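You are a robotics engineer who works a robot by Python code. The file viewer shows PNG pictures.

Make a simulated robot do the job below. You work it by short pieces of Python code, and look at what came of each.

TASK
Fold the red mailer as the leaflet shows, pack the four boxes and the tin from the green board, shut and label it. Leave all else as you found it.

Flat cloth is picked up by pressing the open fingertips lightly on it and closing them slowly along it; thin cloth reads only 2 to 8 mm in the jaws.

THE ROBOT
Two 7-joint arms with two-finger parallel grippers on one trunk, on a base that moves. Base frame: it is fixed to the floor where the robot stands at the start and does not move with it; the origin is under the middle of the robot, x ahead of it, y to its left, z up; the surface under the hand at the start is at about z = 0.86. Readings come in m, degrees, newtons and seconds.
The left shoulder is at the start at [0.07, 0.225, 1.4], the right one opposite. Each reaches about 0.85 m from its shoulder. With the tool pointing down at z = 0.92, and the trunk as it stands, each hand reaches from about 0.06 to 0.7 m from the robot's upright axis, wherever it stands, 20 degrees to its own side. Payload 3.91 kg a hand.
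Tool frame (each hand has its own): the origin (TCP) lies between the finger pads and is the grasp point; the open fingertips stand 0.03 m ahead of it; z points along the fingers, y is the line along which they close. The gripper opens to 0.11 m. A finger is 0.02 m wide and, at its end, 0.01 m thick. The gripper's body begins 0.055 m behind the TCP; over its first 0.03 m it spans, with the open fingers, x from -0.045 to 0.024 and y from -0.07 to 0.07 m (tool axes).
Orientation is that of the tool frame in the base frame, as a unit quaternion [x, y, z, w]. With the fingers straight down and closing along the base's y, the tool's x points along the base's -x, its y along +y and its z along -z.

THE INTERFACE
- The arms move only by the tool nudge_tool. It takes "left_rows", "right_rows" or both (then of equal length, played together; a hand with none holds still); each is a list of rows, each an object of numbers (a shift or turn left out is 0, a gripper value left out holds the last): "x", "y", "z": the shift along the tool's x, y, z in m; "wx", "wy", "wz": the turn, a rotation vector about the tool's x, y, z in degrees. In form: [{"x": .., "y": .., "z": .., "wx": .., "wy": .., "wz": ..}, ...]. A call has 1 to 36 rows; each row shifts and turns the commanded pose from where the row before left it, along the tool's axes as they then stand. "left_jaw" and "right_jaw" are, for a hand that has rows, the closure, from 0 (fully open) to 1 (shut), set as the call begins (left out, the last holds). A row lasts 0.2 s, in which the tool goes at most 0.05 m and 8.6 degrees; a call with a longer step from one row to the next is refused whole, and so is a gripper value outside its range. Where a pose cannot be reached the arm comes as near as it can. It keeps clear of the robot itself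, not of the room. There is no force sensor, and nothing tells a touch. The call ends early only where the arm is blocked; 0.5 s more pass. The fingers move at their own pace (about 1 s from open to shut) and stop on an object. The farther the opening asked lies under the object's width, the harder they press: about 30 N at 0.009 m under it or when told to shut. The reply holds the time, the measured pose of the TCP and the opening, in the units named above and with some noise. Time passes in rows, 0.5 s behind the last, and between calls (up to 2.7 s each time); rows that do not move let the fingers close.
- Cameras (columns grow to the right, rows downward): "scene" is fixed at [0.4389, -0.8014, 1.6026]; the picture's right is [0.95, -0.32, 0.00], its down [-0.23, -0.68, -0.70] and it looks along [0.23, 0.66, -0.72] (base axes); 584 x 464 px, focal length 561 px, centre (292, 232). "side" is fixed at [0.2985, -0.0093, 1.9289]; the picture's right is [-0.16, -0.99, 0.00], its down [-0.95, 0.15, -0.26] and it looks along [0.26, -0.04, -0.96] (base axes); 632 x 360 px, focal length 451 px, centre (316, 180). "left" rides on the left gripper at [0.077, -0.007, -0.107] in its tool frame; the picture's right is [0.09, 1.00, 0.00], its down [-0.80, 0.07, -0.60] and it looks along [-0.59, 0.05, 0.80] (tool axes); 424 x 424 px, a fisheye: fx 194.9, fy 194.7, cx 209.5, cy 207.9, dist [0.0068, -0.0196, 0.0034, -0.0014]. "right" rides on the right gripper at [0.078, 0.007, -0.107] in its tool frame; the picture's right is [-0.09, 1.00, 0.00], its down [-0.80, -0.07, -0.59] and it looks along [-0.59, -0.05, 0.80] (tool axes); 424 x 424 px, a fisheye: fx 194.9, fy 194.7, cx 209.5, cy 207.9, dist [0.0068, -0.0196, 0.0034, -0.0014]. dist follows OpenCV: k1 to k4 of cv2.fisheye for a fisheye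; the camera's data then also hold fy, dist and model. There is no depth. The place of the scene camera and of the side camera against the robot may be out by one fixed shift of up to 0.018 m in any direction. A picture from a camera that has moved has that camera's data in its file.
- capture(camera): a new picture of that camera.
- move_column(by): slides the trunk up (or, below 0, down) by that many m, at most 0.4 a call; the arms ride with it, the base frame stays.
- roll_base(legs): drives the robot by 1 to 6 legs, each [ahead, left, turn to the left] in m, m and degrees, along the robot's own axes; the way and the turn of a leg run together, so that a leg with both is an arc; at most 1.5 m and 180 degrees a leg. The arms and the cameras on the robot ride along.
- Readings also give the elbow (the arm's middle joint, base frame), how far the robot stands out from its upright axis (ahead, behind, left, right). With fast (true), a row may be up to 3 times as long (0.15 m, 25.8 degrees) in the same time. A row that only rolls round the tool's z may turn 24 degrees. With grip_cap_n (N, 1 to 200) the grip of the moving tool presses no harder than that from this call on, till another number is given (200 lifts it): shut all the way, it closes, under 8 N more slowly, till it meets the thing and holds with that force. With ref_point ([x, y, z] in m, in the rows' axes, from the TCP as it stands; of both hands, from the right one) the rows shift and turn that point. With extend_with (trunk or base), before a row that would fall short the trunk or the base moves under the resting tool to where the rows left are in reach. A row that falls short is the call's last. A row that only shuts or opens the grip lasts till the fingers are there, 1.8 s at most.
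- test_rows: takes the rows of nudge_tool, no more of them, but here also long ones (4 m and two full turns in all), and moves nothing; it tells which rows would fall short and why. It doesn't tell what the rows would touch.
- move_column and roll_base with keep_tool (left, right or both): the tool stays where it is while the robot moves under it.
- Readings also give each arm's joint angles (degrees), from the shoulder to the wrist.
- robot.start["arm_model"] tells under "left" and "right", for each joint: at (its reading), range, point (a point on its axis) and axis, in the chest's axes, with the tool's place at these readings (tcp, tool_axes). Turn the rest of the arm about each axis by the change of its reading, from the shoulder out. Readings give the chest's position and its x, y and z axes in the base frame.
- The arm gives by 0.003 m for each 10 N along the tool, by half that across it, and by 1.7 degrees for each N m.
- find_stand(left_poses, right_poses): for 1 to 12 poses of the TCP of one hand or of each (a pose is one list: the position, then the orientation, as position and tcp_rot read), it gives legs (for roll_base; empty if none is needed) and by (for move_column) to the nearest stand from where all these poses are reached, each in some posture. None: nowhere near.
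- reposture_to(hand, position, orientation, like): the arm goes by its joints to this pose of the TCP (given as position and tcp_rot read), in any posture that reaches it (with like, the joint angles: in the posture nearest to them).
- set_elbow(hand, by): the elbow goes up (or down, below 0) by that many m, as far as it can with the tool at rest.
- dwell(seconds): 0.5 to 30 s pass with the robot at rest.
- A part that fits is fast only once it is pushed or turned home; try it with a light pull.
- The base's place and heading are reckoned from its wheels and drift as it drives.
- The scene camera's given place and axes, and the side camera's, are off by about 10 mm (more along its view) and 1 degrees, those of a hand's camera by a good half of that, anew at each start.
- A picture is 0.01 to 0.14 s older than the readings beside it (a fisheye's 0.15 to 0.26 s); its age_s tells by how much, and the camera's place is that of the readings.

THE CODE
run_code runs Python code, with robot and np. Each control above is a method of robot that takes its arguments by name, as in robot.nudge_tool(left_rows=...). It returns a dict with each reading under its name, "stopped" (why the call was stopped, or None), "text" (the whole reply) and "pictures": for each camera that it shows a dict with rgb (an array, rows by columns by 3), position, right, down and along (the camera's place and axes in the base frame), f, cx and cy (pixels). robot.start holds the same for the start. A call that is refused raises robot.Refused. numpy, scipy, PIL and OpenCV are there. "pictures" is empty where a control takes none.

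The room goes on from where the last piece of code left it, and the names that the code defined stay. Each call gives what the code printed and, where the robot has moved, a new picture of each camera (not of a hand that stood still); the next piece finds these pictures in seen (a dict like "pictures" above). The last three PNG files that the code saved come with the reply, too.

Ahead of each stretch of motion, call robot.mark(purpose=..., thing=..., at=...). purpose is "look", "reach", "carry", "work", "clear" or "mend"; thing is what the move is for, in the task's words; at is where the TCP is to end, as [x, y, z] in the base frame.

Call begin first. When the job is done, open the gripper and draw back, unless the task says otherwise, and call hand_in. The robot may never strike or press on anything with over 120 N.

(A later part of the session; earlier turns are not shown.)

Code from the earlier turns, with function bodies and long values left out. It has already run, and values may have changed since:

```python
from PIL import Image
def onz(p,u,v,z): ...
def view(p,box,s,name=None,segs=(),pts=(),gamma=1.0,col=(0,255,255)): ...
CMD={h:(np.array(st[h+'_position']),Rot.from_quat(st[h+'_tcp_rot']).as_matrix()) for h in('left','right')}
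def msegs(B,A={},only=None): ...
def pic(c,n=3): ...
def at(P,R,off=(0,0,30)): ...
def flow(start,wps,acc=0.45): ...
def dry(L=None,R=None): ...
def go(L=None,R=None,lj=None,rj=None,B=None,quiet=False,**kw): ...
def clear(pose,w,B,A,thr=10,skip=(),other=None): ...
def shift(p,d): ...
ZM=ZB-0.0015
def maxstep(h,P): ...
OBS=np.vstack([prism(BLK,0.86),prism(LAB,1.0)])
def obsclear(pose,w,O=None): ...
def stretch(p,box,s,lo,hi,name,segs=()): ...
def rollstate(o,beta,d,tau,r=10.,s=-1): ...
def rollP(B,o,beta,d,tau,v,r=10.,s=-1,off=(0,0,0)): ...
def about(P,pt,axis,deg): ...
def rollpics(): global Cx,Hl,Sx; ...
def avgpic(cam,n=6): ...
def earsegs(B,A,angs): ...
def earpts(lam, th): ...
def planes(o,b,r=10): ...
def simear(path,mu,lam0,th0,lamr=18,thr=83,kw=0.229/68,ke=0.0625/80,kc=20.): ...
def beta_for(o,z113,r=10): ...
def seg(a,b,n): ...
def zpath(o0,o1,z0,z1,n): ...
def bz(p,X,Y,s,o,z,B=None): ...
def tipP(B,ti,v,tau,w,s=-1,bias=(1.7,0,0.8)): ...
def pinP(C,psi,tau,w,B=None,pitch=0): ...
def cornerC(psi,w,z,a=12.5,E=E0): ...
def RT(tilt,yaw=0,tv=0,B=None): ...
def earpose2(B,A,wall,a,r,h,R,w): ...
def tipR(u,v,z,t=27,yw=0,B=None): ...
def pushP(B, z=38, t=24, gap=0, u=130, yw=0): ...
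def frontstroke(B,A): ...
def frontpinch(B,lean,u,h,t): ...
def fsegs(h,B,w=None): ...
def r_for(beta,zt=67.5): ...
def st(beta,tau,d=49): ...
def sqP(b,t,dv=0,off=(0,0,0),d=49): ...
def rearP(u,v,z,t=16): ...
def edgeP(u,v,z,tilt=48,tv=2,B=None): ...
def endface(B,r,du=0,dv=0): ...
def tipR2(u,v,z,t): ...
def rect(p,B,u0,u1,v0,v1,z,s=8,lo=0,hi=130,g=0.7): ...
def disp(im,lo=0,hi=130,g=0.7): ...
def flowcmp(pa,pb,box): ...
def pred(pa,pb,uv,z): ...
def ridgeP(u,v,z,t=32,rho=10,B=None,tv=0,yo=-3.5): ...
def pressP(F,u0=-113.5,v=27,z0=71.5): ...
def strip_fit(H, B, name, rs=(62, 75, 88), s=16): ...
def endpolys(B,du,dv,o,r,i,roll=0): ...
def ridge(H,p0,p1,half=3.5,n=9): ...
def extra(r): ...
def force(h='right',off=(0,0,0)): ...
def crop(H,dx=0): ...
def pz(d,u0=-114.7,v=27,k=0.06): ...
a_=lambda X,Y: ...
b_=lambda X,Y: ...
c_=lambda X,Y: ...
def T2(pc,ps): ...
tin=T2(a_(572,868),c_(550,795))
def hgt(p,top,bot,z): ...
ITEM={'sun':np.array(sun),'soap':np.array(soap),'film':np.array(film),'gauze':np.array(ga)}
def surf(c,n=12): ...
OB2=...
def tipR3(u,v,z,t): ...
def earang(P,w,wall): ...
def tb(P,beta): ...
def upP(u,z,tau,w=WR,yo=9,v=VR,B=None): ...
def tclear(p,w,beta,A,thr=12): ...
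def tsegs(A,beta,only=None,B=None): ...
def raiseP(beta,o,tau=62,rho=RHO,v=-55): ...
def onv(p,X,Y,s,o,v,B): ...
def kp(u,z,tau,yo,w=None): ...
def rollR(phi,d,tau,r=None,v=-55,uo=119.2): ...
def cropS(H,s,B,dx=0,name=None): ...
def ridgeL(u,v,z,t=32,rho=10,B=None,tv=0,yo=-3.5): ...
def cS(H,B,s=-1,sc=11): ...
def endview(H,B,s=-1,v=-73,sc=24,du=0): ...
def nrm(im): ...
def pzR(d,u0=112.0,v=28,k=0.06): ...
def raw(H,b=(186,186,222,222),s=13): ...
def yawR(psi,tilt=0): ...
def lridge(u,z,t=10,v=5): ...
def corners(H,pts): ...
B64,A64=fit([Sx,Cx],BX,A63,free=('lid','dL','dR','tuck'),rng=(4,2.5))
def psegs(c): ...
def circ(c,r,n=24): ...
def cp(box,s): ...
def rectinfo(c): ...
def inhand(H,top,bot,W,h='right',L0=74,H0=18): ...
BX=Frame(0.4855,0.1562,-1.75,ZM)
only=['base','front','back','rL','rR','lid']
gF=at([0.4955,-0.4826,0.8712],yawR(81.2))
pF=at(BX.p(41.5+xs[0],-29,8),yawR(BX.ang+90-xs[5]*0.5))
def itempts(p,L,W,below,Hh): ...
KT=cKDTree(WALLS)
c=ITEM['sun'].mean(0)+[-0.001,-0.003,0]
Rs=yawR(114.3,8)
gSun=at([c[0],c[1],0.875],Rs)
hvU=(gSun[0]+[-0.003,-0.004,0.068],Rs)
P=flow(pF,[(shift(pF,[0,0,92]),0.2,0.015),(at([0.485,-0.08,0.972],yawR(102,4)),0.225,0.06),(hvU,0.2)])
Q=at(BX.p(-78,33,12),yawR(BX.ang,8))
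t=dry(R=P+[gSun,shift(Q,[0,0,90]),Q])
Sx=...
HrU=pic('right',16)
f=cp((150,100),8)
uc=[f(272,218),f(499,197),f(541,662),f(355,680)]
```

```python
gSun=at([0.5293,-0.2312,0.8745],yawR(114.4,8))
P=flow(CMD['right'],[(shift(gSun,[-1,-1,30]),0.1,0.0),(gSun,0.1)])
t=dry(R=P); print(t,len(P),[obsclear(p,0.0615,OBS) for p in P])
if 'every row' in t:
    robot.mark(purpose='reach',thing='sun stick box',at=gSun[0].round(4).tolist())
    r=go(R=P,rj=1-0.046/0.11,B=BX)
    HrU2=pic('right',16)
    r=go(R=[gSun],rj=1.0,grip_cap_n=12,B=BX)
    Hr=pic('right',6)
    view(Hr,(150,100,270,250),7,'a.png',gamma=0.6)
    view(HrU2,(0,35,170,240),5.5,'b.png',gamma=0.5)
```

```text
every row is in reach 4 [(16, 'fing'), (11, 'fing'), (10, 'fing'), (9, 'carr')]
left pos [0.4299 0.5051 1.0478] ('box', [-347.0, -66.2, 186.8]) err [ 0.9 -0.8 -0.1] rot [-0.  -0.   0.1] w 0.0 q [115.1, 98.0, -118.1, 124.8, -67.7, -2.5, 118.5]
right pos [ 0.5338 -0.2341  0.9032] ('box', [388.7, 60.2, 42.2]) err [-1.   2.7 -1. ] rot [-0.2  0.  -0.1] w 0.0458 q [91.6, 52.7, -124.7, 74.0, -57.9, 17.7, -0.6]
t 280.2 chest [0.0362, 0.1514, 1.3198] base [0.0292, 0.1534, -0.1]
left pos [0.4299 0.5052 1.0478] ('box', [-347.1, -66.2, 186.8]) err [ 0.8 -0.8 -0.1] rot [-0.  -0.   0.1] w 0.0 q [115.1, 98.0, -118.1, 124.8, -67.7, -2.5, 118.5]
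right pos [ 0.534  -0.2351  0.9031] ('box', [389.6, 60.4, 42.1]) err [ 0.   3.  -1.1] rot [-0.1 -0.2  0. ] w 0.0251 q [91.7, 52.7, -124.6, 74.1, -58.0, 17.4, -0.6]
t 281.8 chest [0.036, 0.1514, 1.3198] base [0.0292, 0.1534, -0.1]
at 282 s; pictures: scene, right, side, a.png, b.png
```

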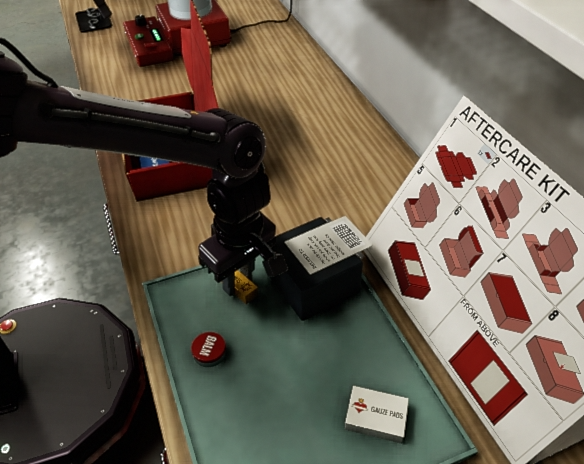

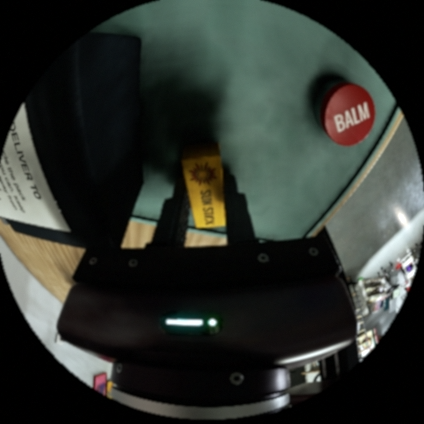

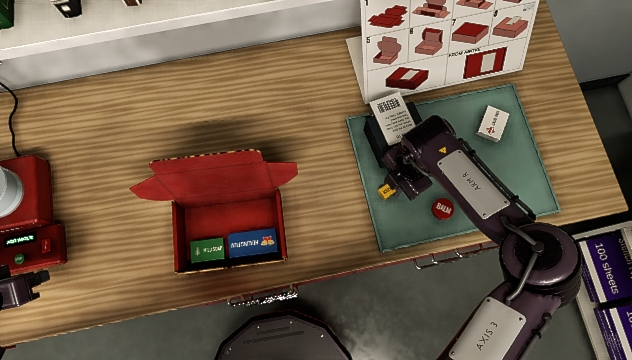

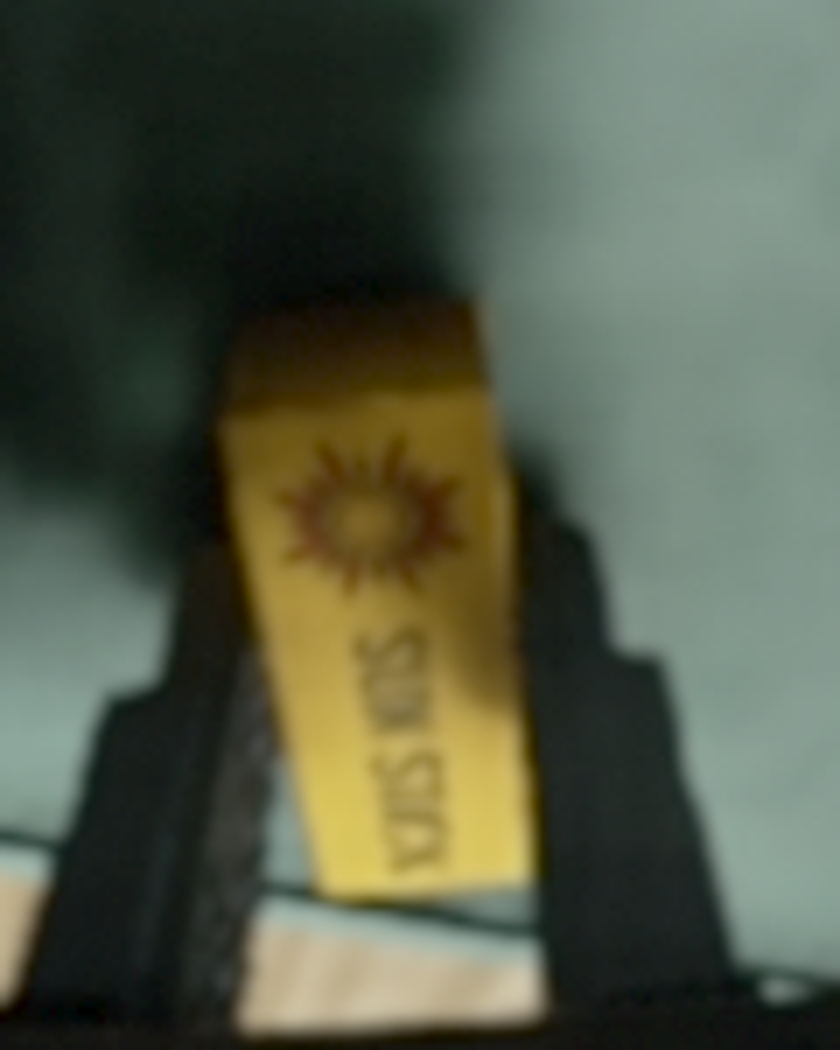

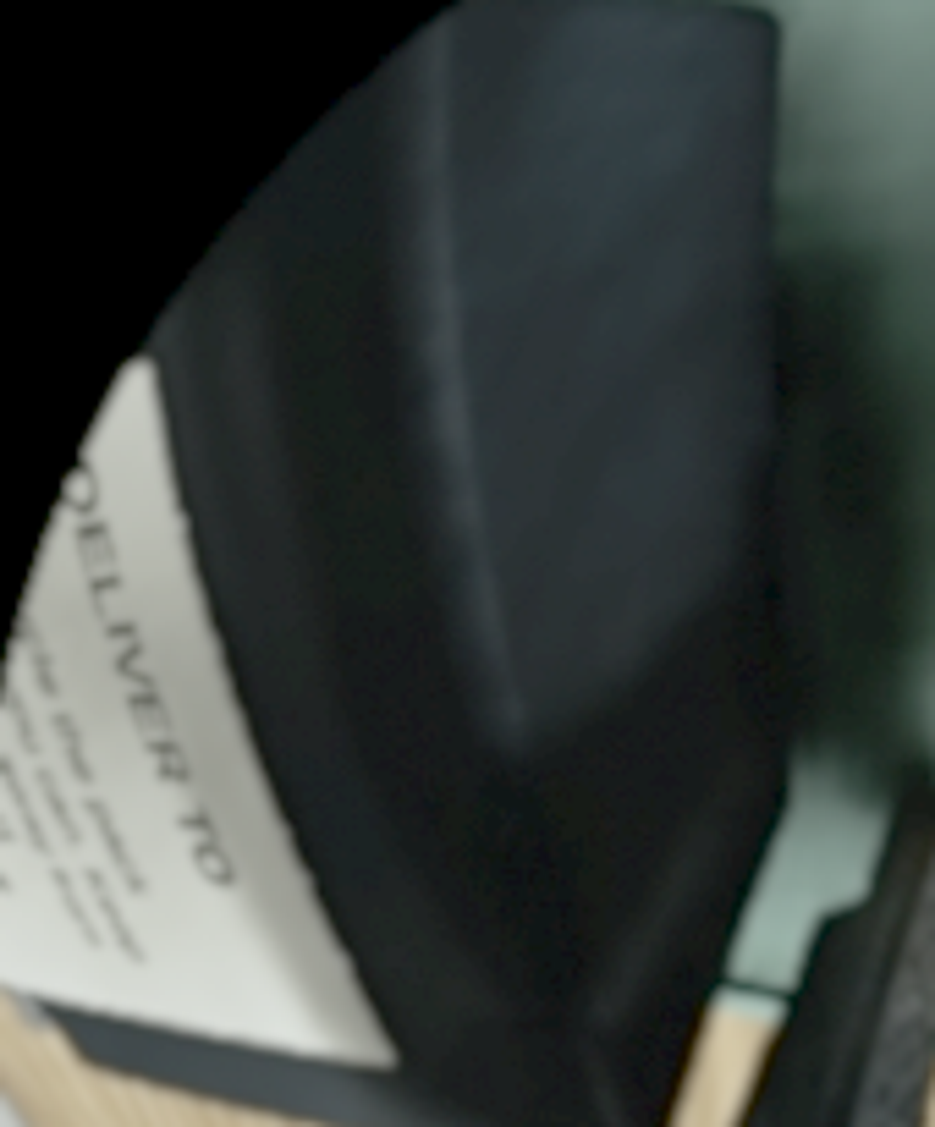

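```python
f=cp((150,100),7)
xs=inhand(Hr,[f(222,415),f(495,388),f(538,882),f(318,902)],[f(245,322),f(478,295)],26.3,L0=71,H0=22)
pU=at(BX.p(-77.5,33.5-xs[0],10.5),yawR(BX.ang-xs[5]*0.5,8))
hv=shift(pU,BX.M@[0,-6,84])
P=flow(CMD['right'],[(shift(gSun,[-12,0,70]),0.14,0.025),(at([0.48,-0.04,0.972],yawR(62,8)),0.225,0.07),(hv,0.225)])
for i,p in enumerate(P):
    q=itempts(p,71,27,10,22); print(i,BX.inv(p[0]+p[1][:,2]*0.03).round(0).tolist(),clear(p,0.026,BX,A64,20),obsclear(p,0.026,OBS),round(KT.query(q)[0].min()*1000))
t=dry(R=P+[pU]); print(maxstep('right',P),t)
```

```text
ahead 2.2 left -0.7 top over tips 11.1 length 72.0 height 20.7 yaw 0.6 res 1.37 | bottom z 0.8638
0 [386.0, 53.0, 29.0] {} (29, 'body') 219
1 [386.0, 48.0, 55.0] {} (34, 'fing') 208
2 [378.0, 42.0, 83.0] {} (45, 'tip') 191
3 [351.0, 36.0, 89.0] {} (51, 'tip') 165
4 [323.0, 29.0, 93.0] {} (67, 'tip') 140
5 [295.0, 23.0, 97.0] {} (88, 'tip') 117
6 [268.0, 17.0, 101.0] {} (112, 'fing') 96
7 [240.0, 11.0, 105.0] {} (136, 'tip') 78
8 [212.0, 6.0, 108.0] {} (157, 'body') 63
9 [182.0, 4.0, 109.0] {} (177, 'body') 40
10 [151.0, 5.0, 108.0] {} (199, 'body') 30
11 [118.0, 8.0, 106.0] {} (223, 'body') 28
12 [85.0, 11.0, 104.0] {} (249, 'body') 26
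13 [53.0, 14.0, 102.0] {} (278, 'body') 31
14 [20.0, 17.0, 100.0] {} (308, 'body') 28
15 [-12.0, 20.0, 98.0] {} (340, 'body') 25
16 [-44.0, 23.0, 97.0] {} (369, 'body') 23
17 [-67.0, 24.0, 95.0] {} (389, 'body') 22
18 [-77.0, 25.0, 94.0] {} (399, 'body') 21
(np.float64(0.033), np.float64(7.6)) every row is in reach
at 282 s; pictures: scene, side
```

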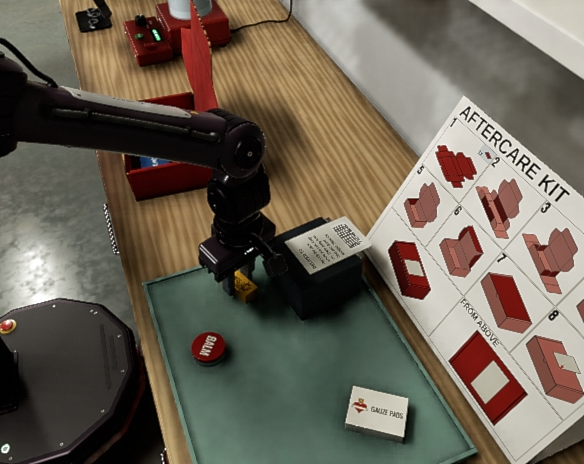

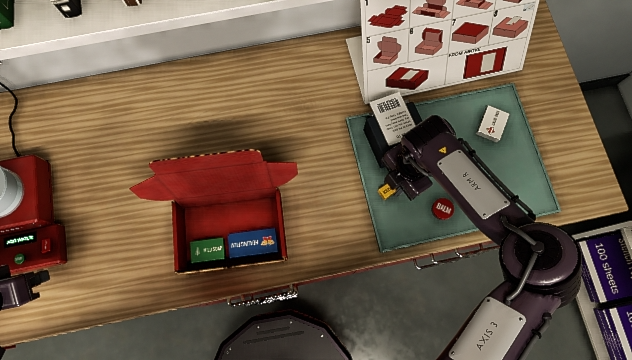

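```python
robot.mark(purpose='carry',thing='sun stick box',at=hv[0].round(4).tolist())
r=go(R=P,B=BX)
Hr=pic('right',8)
soapT=np.array([BX.p(u,v,21) for u,v in((-96.5,-8.8),(-21.5,-8.8),(-21.5,-57.3),(-96.5,-57.3))]); filmT=np.array([BX.p(u,v,14) for u,v in((-11.5,-1.8),(98.5,-1.8),(98.5,-57.2),(-11.5,-57.2))])
view(Hr,(40,50,340,270),4.3,'a.png',msegs(BX,A64,only)+psegs(soapT)+psegs(filmT),gamma=0.5)
```

```text
left pos [0.4299 0.5059 1.0466] ('box', [-347.8, -66.3, 185.6]) err [ 0.1 -0.8 -1.3] rot [-0.1 -0.2  0.1] w 0.0 q [114.9, 97.8, -118.1, 125.0, -67.5, -2.8, 118.7]
right pos [0.51   0.2319 0.987 ] ('box', [-76.4, 22.2, 126.0]) err [1.1 1.  1.8] rot [-0.1  0.4  0.3] w 0.025 q [86.4, -2.1, -99.1, 74.8, -78.4, -9.0, 168.5]
t 286.8 chest [0.0356, 0.1546, 1.3202] base [0.0292, 0.1534, -0.1]
at 287 s; pictures: scene, right, side, a.png
```

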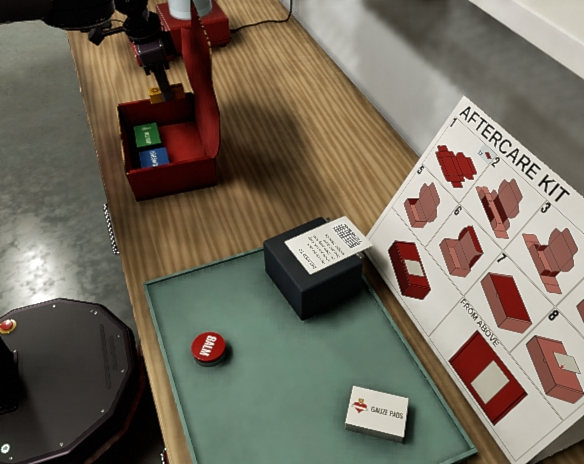

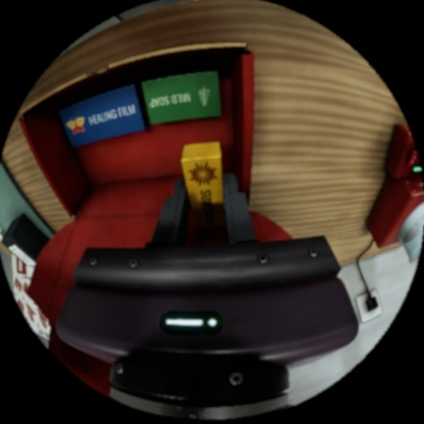

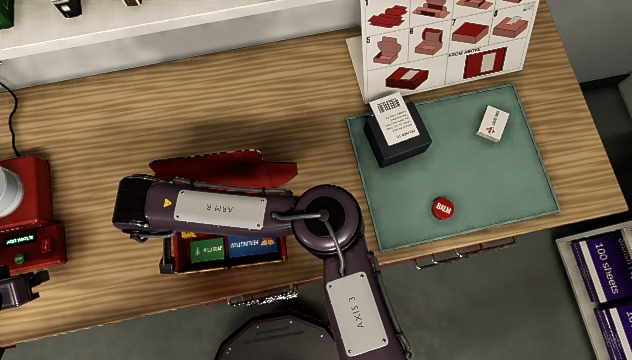

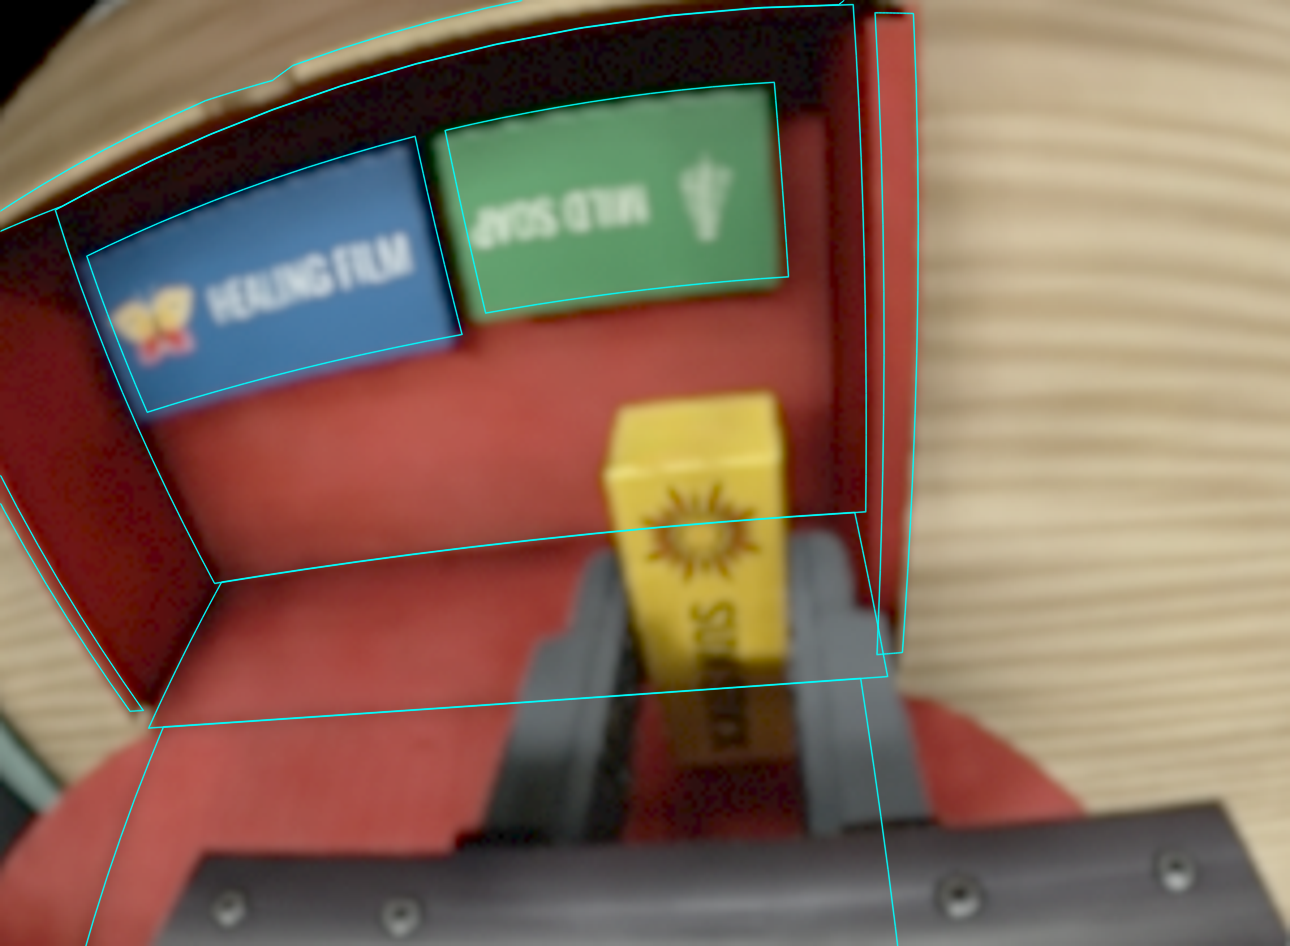

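```python
pU=at(BX.p(-77.8,32.2,10),pU[1])
P=flow(CMD['right'],[(shift(pU,BX.M@[0,-1,55]),0.14,0),(shift(pU,[0,0,16]),0.14,0),(pU,0.06)])
t=dry(R=P); print(t,len(P))
if 'every row' in t:
    robot.mark(purpose='carry',thing='sun stick box',at=pU[0].round(4).tolist())
    r=go(R=P,B=BX); print(force())
    Hr=pic('right',6); view(Hr,(90,70,340,270),4.5,'a.png',gamma=0.45)
    Cx=pic('scene',4); view(Cx,(110,50,240,210),6,'b.png',gamma=0.6)
hvT=at([0.4605,-0.335,0.95],yawR(BX.ang,8))
P=flow(pU,[(shift(pU,BX.M@[2,-5,92]),0.2,0.015),(at([0.475,-0.05,0.975],hvT[1]),0.225,0.08),(hvT,0.225)])
for i,p in enumerate(P): print(i,BX.inv(p[0]+p[1][:,2]*0.03).round(0).tolist(),clear(p,0.032,BX,A64,12),obsclear(p,0.032,OBS))
print(maxstep('right',P),dry(R=P+[shift(hvT,[0,0,-80])]))
```

```text
every row is in reach 5
left pos [0.4298 0.506  1.0466] ('box', [-347.9, -66.4, 185.6]) err [ 0.  -0.9 -1.3] rot [-0.1 -0.2  0.1] w 0.0 q [115.2, 97.9, -117.7, 125.1, -68.1, -2.5, 118.9]
right pos [0.5159 0.2339 0.8992] ('box', [-78.6, 28.0, 38.2]) err [-0.8 -0.  -1.5] rot [-0.1 -0.  -0. ] w 0.025 q [79.0, -5.9, -106.3, 64.9, -69.3, -11.3, 163.4]
t 288.2 chest [0.0365, 0.1532, 1.317] base [0.0292, 0.1534, -0.1]
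along -5 N, across by twist 3 N, across defl 0.8 mm
0 [-77.0, 31.0, 26.0] {'fing/eBL': 7.0, 'fing/oL': 10.5, 'fing/rL': 4.0, 'tip/iL': 9.0, 'fing/iL': 4.0} (386, 'body')
1 [-77.0, 30.0, 59.0] {'tip/rL': 9.7, 'fing/rL': 11.9, 'tip/iL': 9.7, 'fing/iL': 11.9} (390, 'body')
2 [-73.0, 27.0, 97.0] {} (395, 'body')
3 [-31.0, 22.0, 104.0] {} (359, 'body')
4 [12.0, 17.0, 106.0] {} (322, 'body')
5 [55.0, 13.0, 108.0] {} (285, 'body')
6 [99.0, 8.0, 109.0] {} (251, 'body')
7 [142.0, 3.0, 111.0] {} (221, 'body')
8 [186.0, -1.0, 112.0] {} (186, 'tip')
9 [229.0, -4.0, 111.0] {} (154, 'tip')
10 [273.0, -5.0, 108.0] {} (127, 'tip')
11 [316.0, -6.0, 104.0] {} (111, 'tip')
12 [360.0, -7.0, 101.0] {} (109, 'tip')
13 [403.0, -8.0, 97.0] {} (109, 'tip')
14 [446.0, -9.0, 93.0] {} (119, 'tip')
15 [477.0, -10.0, 90.0] {} (126, 'tip')
16 [492.0, -10.0, 89.0] {} (130, 'tip')
(np.float64(0.044), np.float64(0.0)) every row is in reach
at 288 s; pictures: scene, right, side, a.png, b.png
```

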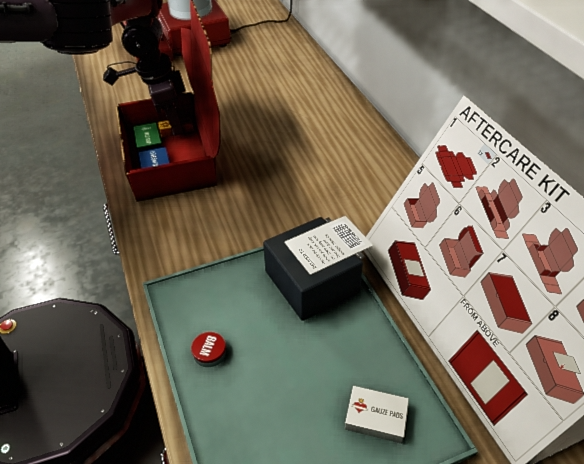

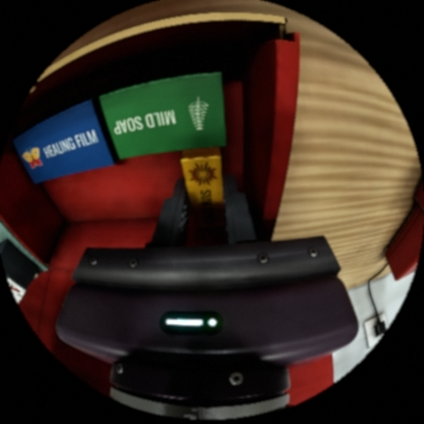

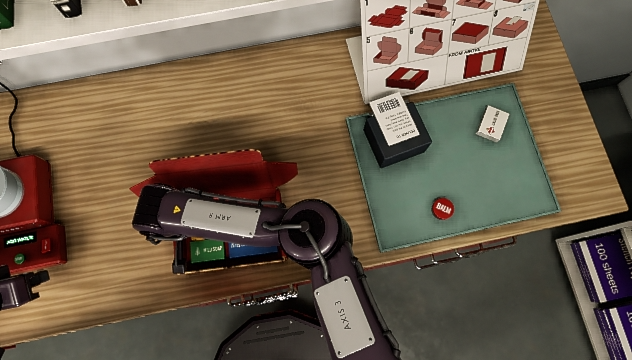

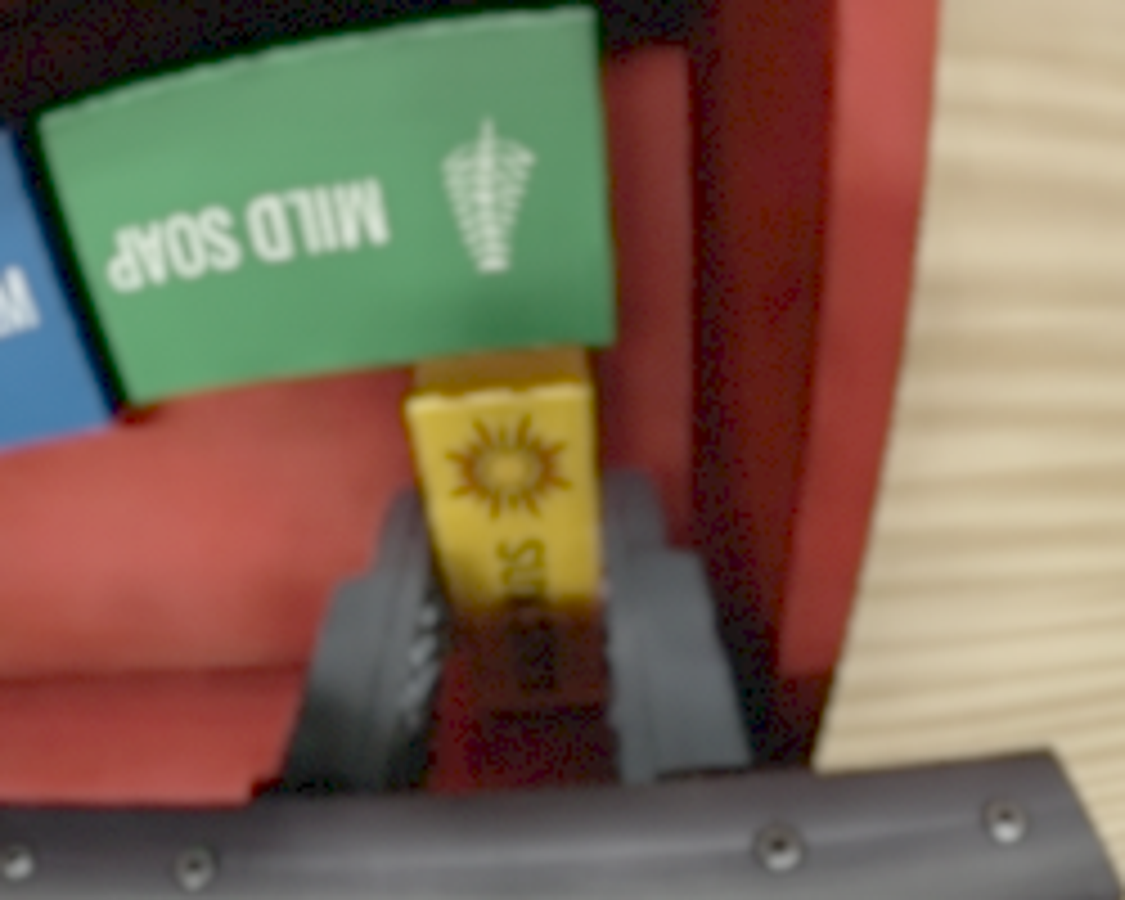

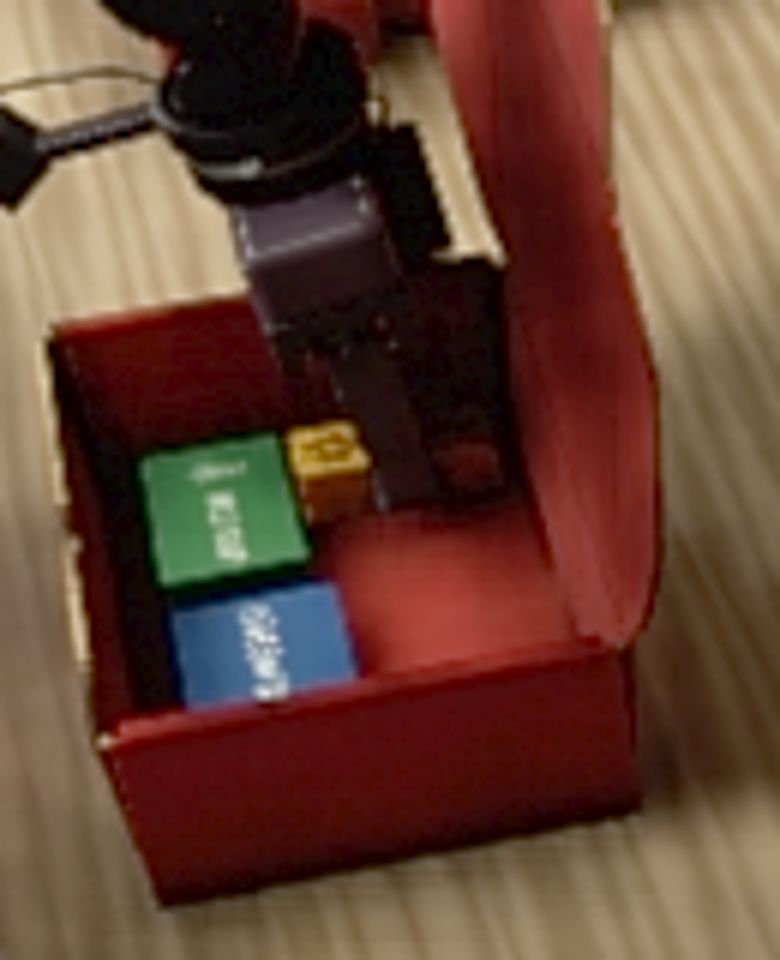

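```python
robot.mark(purpose='reach',thing='tin on the green board (after letting go of the sun stick)',at=hvT[0].round(4).tolist())
r=go(R=[pU]+P,rj=1-0.032/0.11,B=BX)
Hr=pic('right',8);Cx=pic('scene',6);Sx=pic('side',6)
view(Hr,(160,110,250,210),10,'a.png',circ(np.array([0.4605,-0.335,0.883]),0.025),gamma=0.6)
view(Sx,(150,180,310,290),7,'b.png',msegs(BX,A64,only),gamma=0.6)
```

```text
left pos [0.4294 0.5053 1.0475] ('box', [-347.3, -66.7, 186.5]) err [ 0.6 -1.3 -0.4] rot [-0.1 -0.1  0.1] w 0.0 q [115.2, 97.8, -119.0, 124.5, -67.1, -2.8, 118.3]
right pos [ 0.4574 -0.3333  0.9782] ('box', [490.1, -13.1, 117.2]) err [-1.6  1.  -1.5] rot [0.  0.1 0.1] w 0.0324 q [91.5, 85.4, -106.6, 96.7, -67.0, -3.3, 102.2]
t 293.2 chest [0.0341, 0.1507, 1.3221] base [0.0292, 0.1534, -0.1]
at 293 s; pictures: scene, right, side, a.png, b.png
```

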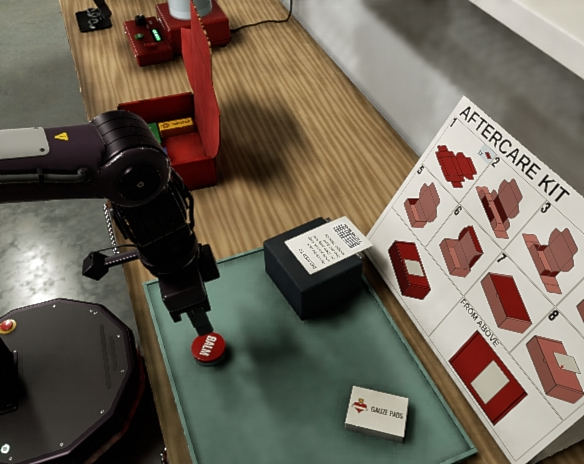

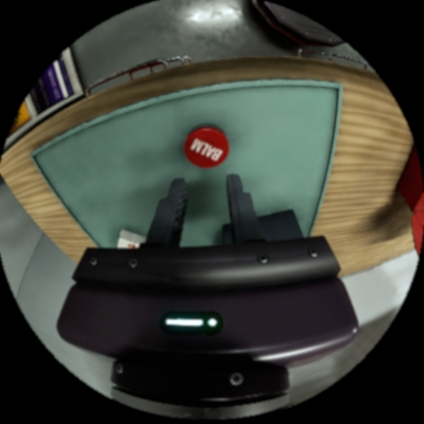

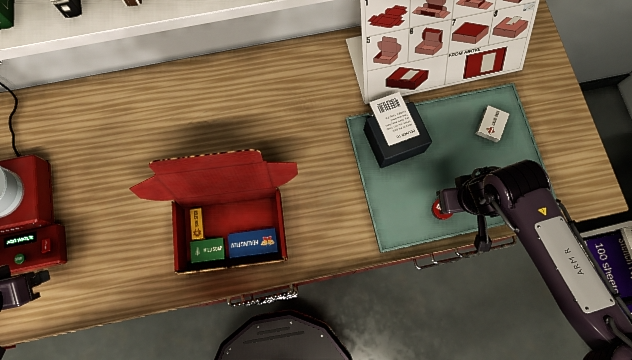

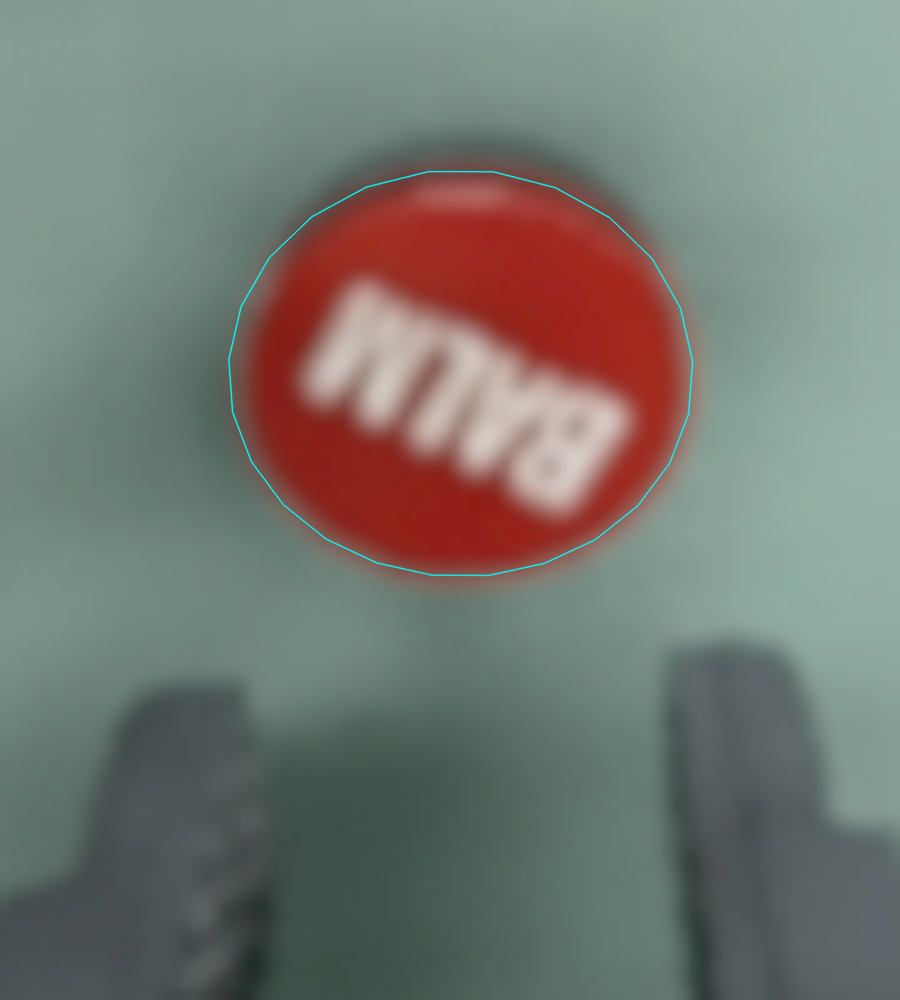

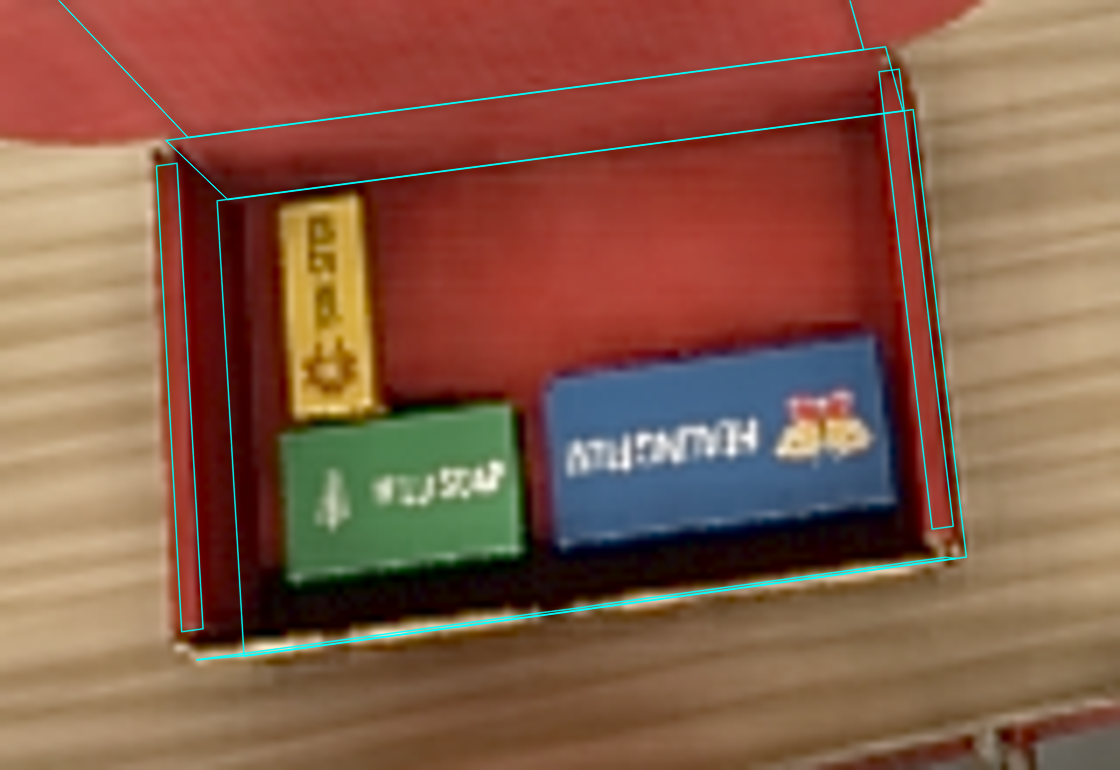

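```python
gT=at([0.4610,-0.3350,0.8725],hvT[1])
P=flow(CMD['right'],[(shift(gT,[0,0,38]),0.06,0.0),(gT,0.11)])
t=dry(R=P); print(t,len(P),[round(p[0][2]-0.03,3) for p in P])
if 'every row' in t:
    robot.mark(purpose='reach',thing='tin',at=gT[0].round(4).tolist())
    r=go(R=P,rj=1-0.070/0.11,B=BX)
    r=go(R=[gT],rj=1.0,grip_cap_n=14,B=BX)
    Hr=pic('right',6);Cx=pic('scene',4)
    Image.fromarray(np.hstack([view(Hr,(140,120,280,250),6,gamma=0.6),view(Cx,(175,310,245,375),12,gamma=0.6)])).save('a.png')
```

```text
every row is in reach 6 [np.float64(0.939), np.float64(0.928), np.float64(0.917), np.float64(0.905), np.float64(0.885), np.float64(0.872)]
left pos [0.4294 0.5054 1.0475] ('box', [-347.4, -66.7, 186.5]) err [ 0.5 -1.3 -0.4] rot [-0.1 -0.1  0.1] w 0.0 q [115.3, 97.8, -119.0, 124.6, -67.1, -2.8, 118.3]
right pos [ 0.4587 -0.3354  0.9013] ('box', [492.2, -11.8, 40.3]) err [ 0.5  1.9 -0.9] rot [-0.1  0.1  0.2] w 0.0704 q [81.4, 79.7, -110.5, 90.1, -53.1, -3.1, 101.5]
t 294.9 chest [0.0343, 0.1508, 1.3221] base [0.0292, 0.1534, -0.1]
left pos [0.4294 0.5054 1.0475] ('box', [-347.4, -66.7, 186.5]) err [ 0.5 -1.3 -0.4] rot [-0.1 -0.1  0.1] w 0.0 q [115.3, 97.8, -119.0, 124.5, -67.1, -2.8, 118.3]
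right pos [ 0.4582 -0.3353  0.9009] ('box', [492.1, -12.2, 39.9]) err [ 0.4  1.4 -1.3] rot [-0.1  0.1  0.2] w 0.0475 q [81.2, 79.8, -110.4, 90.2, -53.0, -3.2, 101.5]
t 296.7 chest [0.0343, 0.1508, 1.3221] base [0.0292, 0.1534, -0.1]
at 297 s; pictures: scene, right, side, a.png
```

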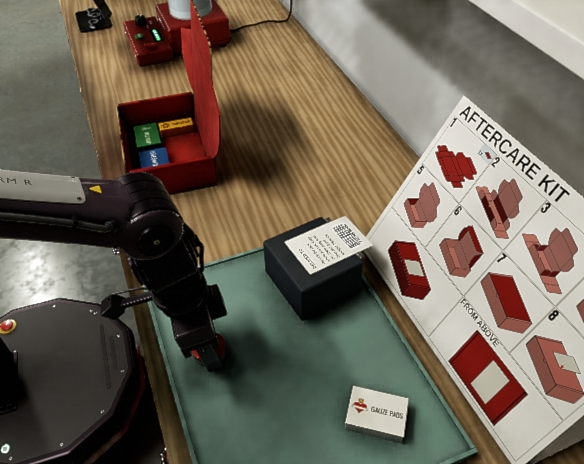

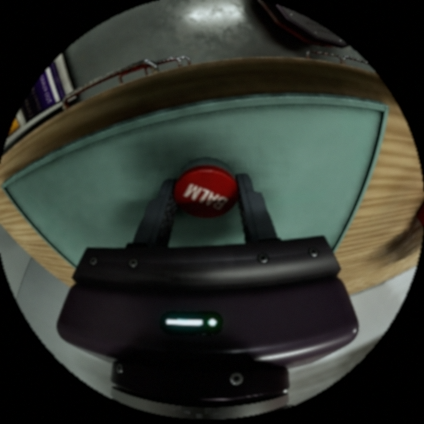

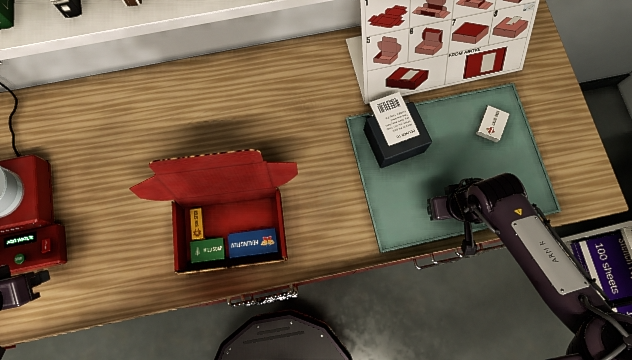

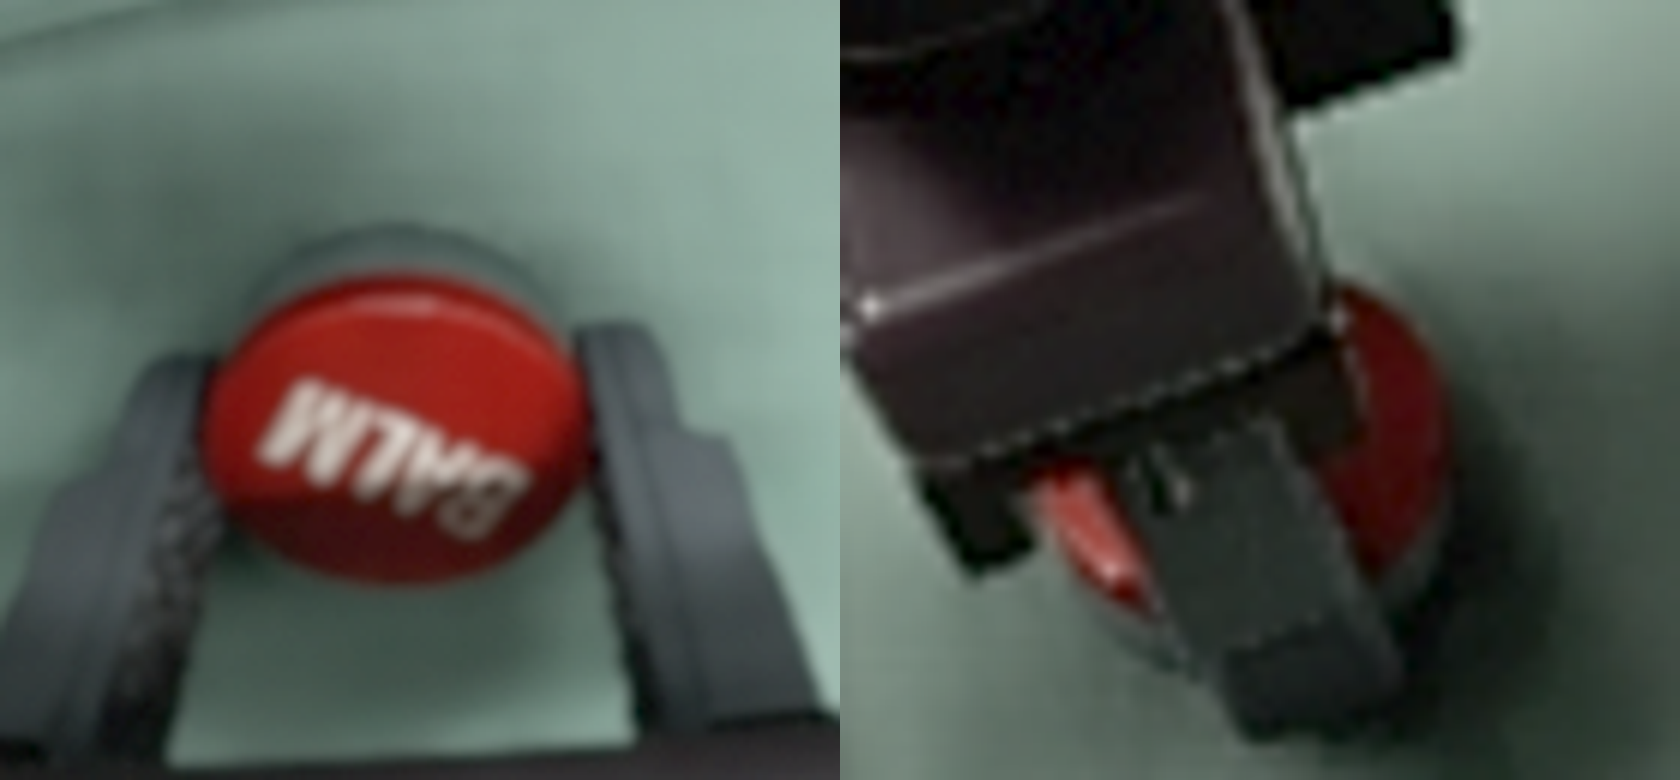

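```python
pT=at(BX.p(-25.0,34,8.7),gT[1])
P=flow(CMD['right'],[(shift(gT,[3,8,60]),0.14,0.03),(at([0.485,-0.08,0.962],gT[1]),0.225,0.08),(shift(pT,BX.M@[40,-8,95]),0.225,0.0),(shift(pT,BX.M@[0,-4,92]),0.14,0.018),(shift(pT,BX.M@[0,-2,60]),0.13,0),(shift(pT,[0,0,18]),0.14,0),(pT,0.06)])
for i,p in enumerate(P):
    q=itempts(p,49,49,8,18); c=clear(p,0.049,BX,A64,15)
    if i>9: print(i,BX.inv(p[0]+p[1][:,2]*0.03).round(0).tolist(),c,obsclear(p,0.049,OBS),round(KT.query(q)[0].min()*1000))
t=dry(R=P); print(t,len(P),min(obsclear(p,0.049,OBS) for p in P[1:]))
if 'every row' in t:
    robot.mark(purpose='carry',thing='tin',at=pT[0].round(4).tolist())
    r=go(R=P,B=BX); print(force())
    Hr=pic('right',6); view(Hr,(40,50,340,270),4,'a.png',msegs(BX,A64,only),gamma=0.45)
```

```text
10 [103.0, 18.0, 103.0] {} (241, 'body') 26
11 [60.0, 22.0, 103.0] {} (277, 'body') 37
12 [20.0, 26.0, 104.0] {} (312, 'body') 33
13 [-8.0, 28.0, 102.0] {} (336, 'body') 30
14 [-25.0, 31.0, 86.0] {} (346, 'body') 26
15 [-25.0, 32.0, 60.0] {} (340, 'body') 23
16 [-25.0, 34.0, 34.0] {} (335, 'body') 20
17 [-25.0, 34.0, 19.0] {} (333, 'body') 18
18 [-25.0, 34.0, 9.0] {'tip/base': 7.3, 'tip/table': 7.6} (333, 'body') 18
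every row is in reach 19 (98, 'tip')
left pos [0.4295 0.5056 1.0472] ('box', [-347.6, -66.6, 186.2]) err [ 0.3 -1.2 -0.7] rot [-0.1 -0.2  0.2] w 0.0 q [114.4, 97.9, -117.0, 125.1, -67.9, -2.4, 118.9]
right pos [0.5168 0.179  0.8974] ('box', [-23.8, 30.6, 36.4]) err [ 1.2  0.8 -2. ] rot [-0.1 -0.   0.1] w 0.0472 q [81.2, 3.9, -108.7, 75.6, -66.8, -11.5, 163.6]
t 301.7 chest [0.0366, 0.1537, 1.3162] base [0.0292, 0.1534, -0.1]
along -7 N, across by twist 3 N, across defl 1.3 mm
at 302 s; pictures: scene, right, side, a.png
```

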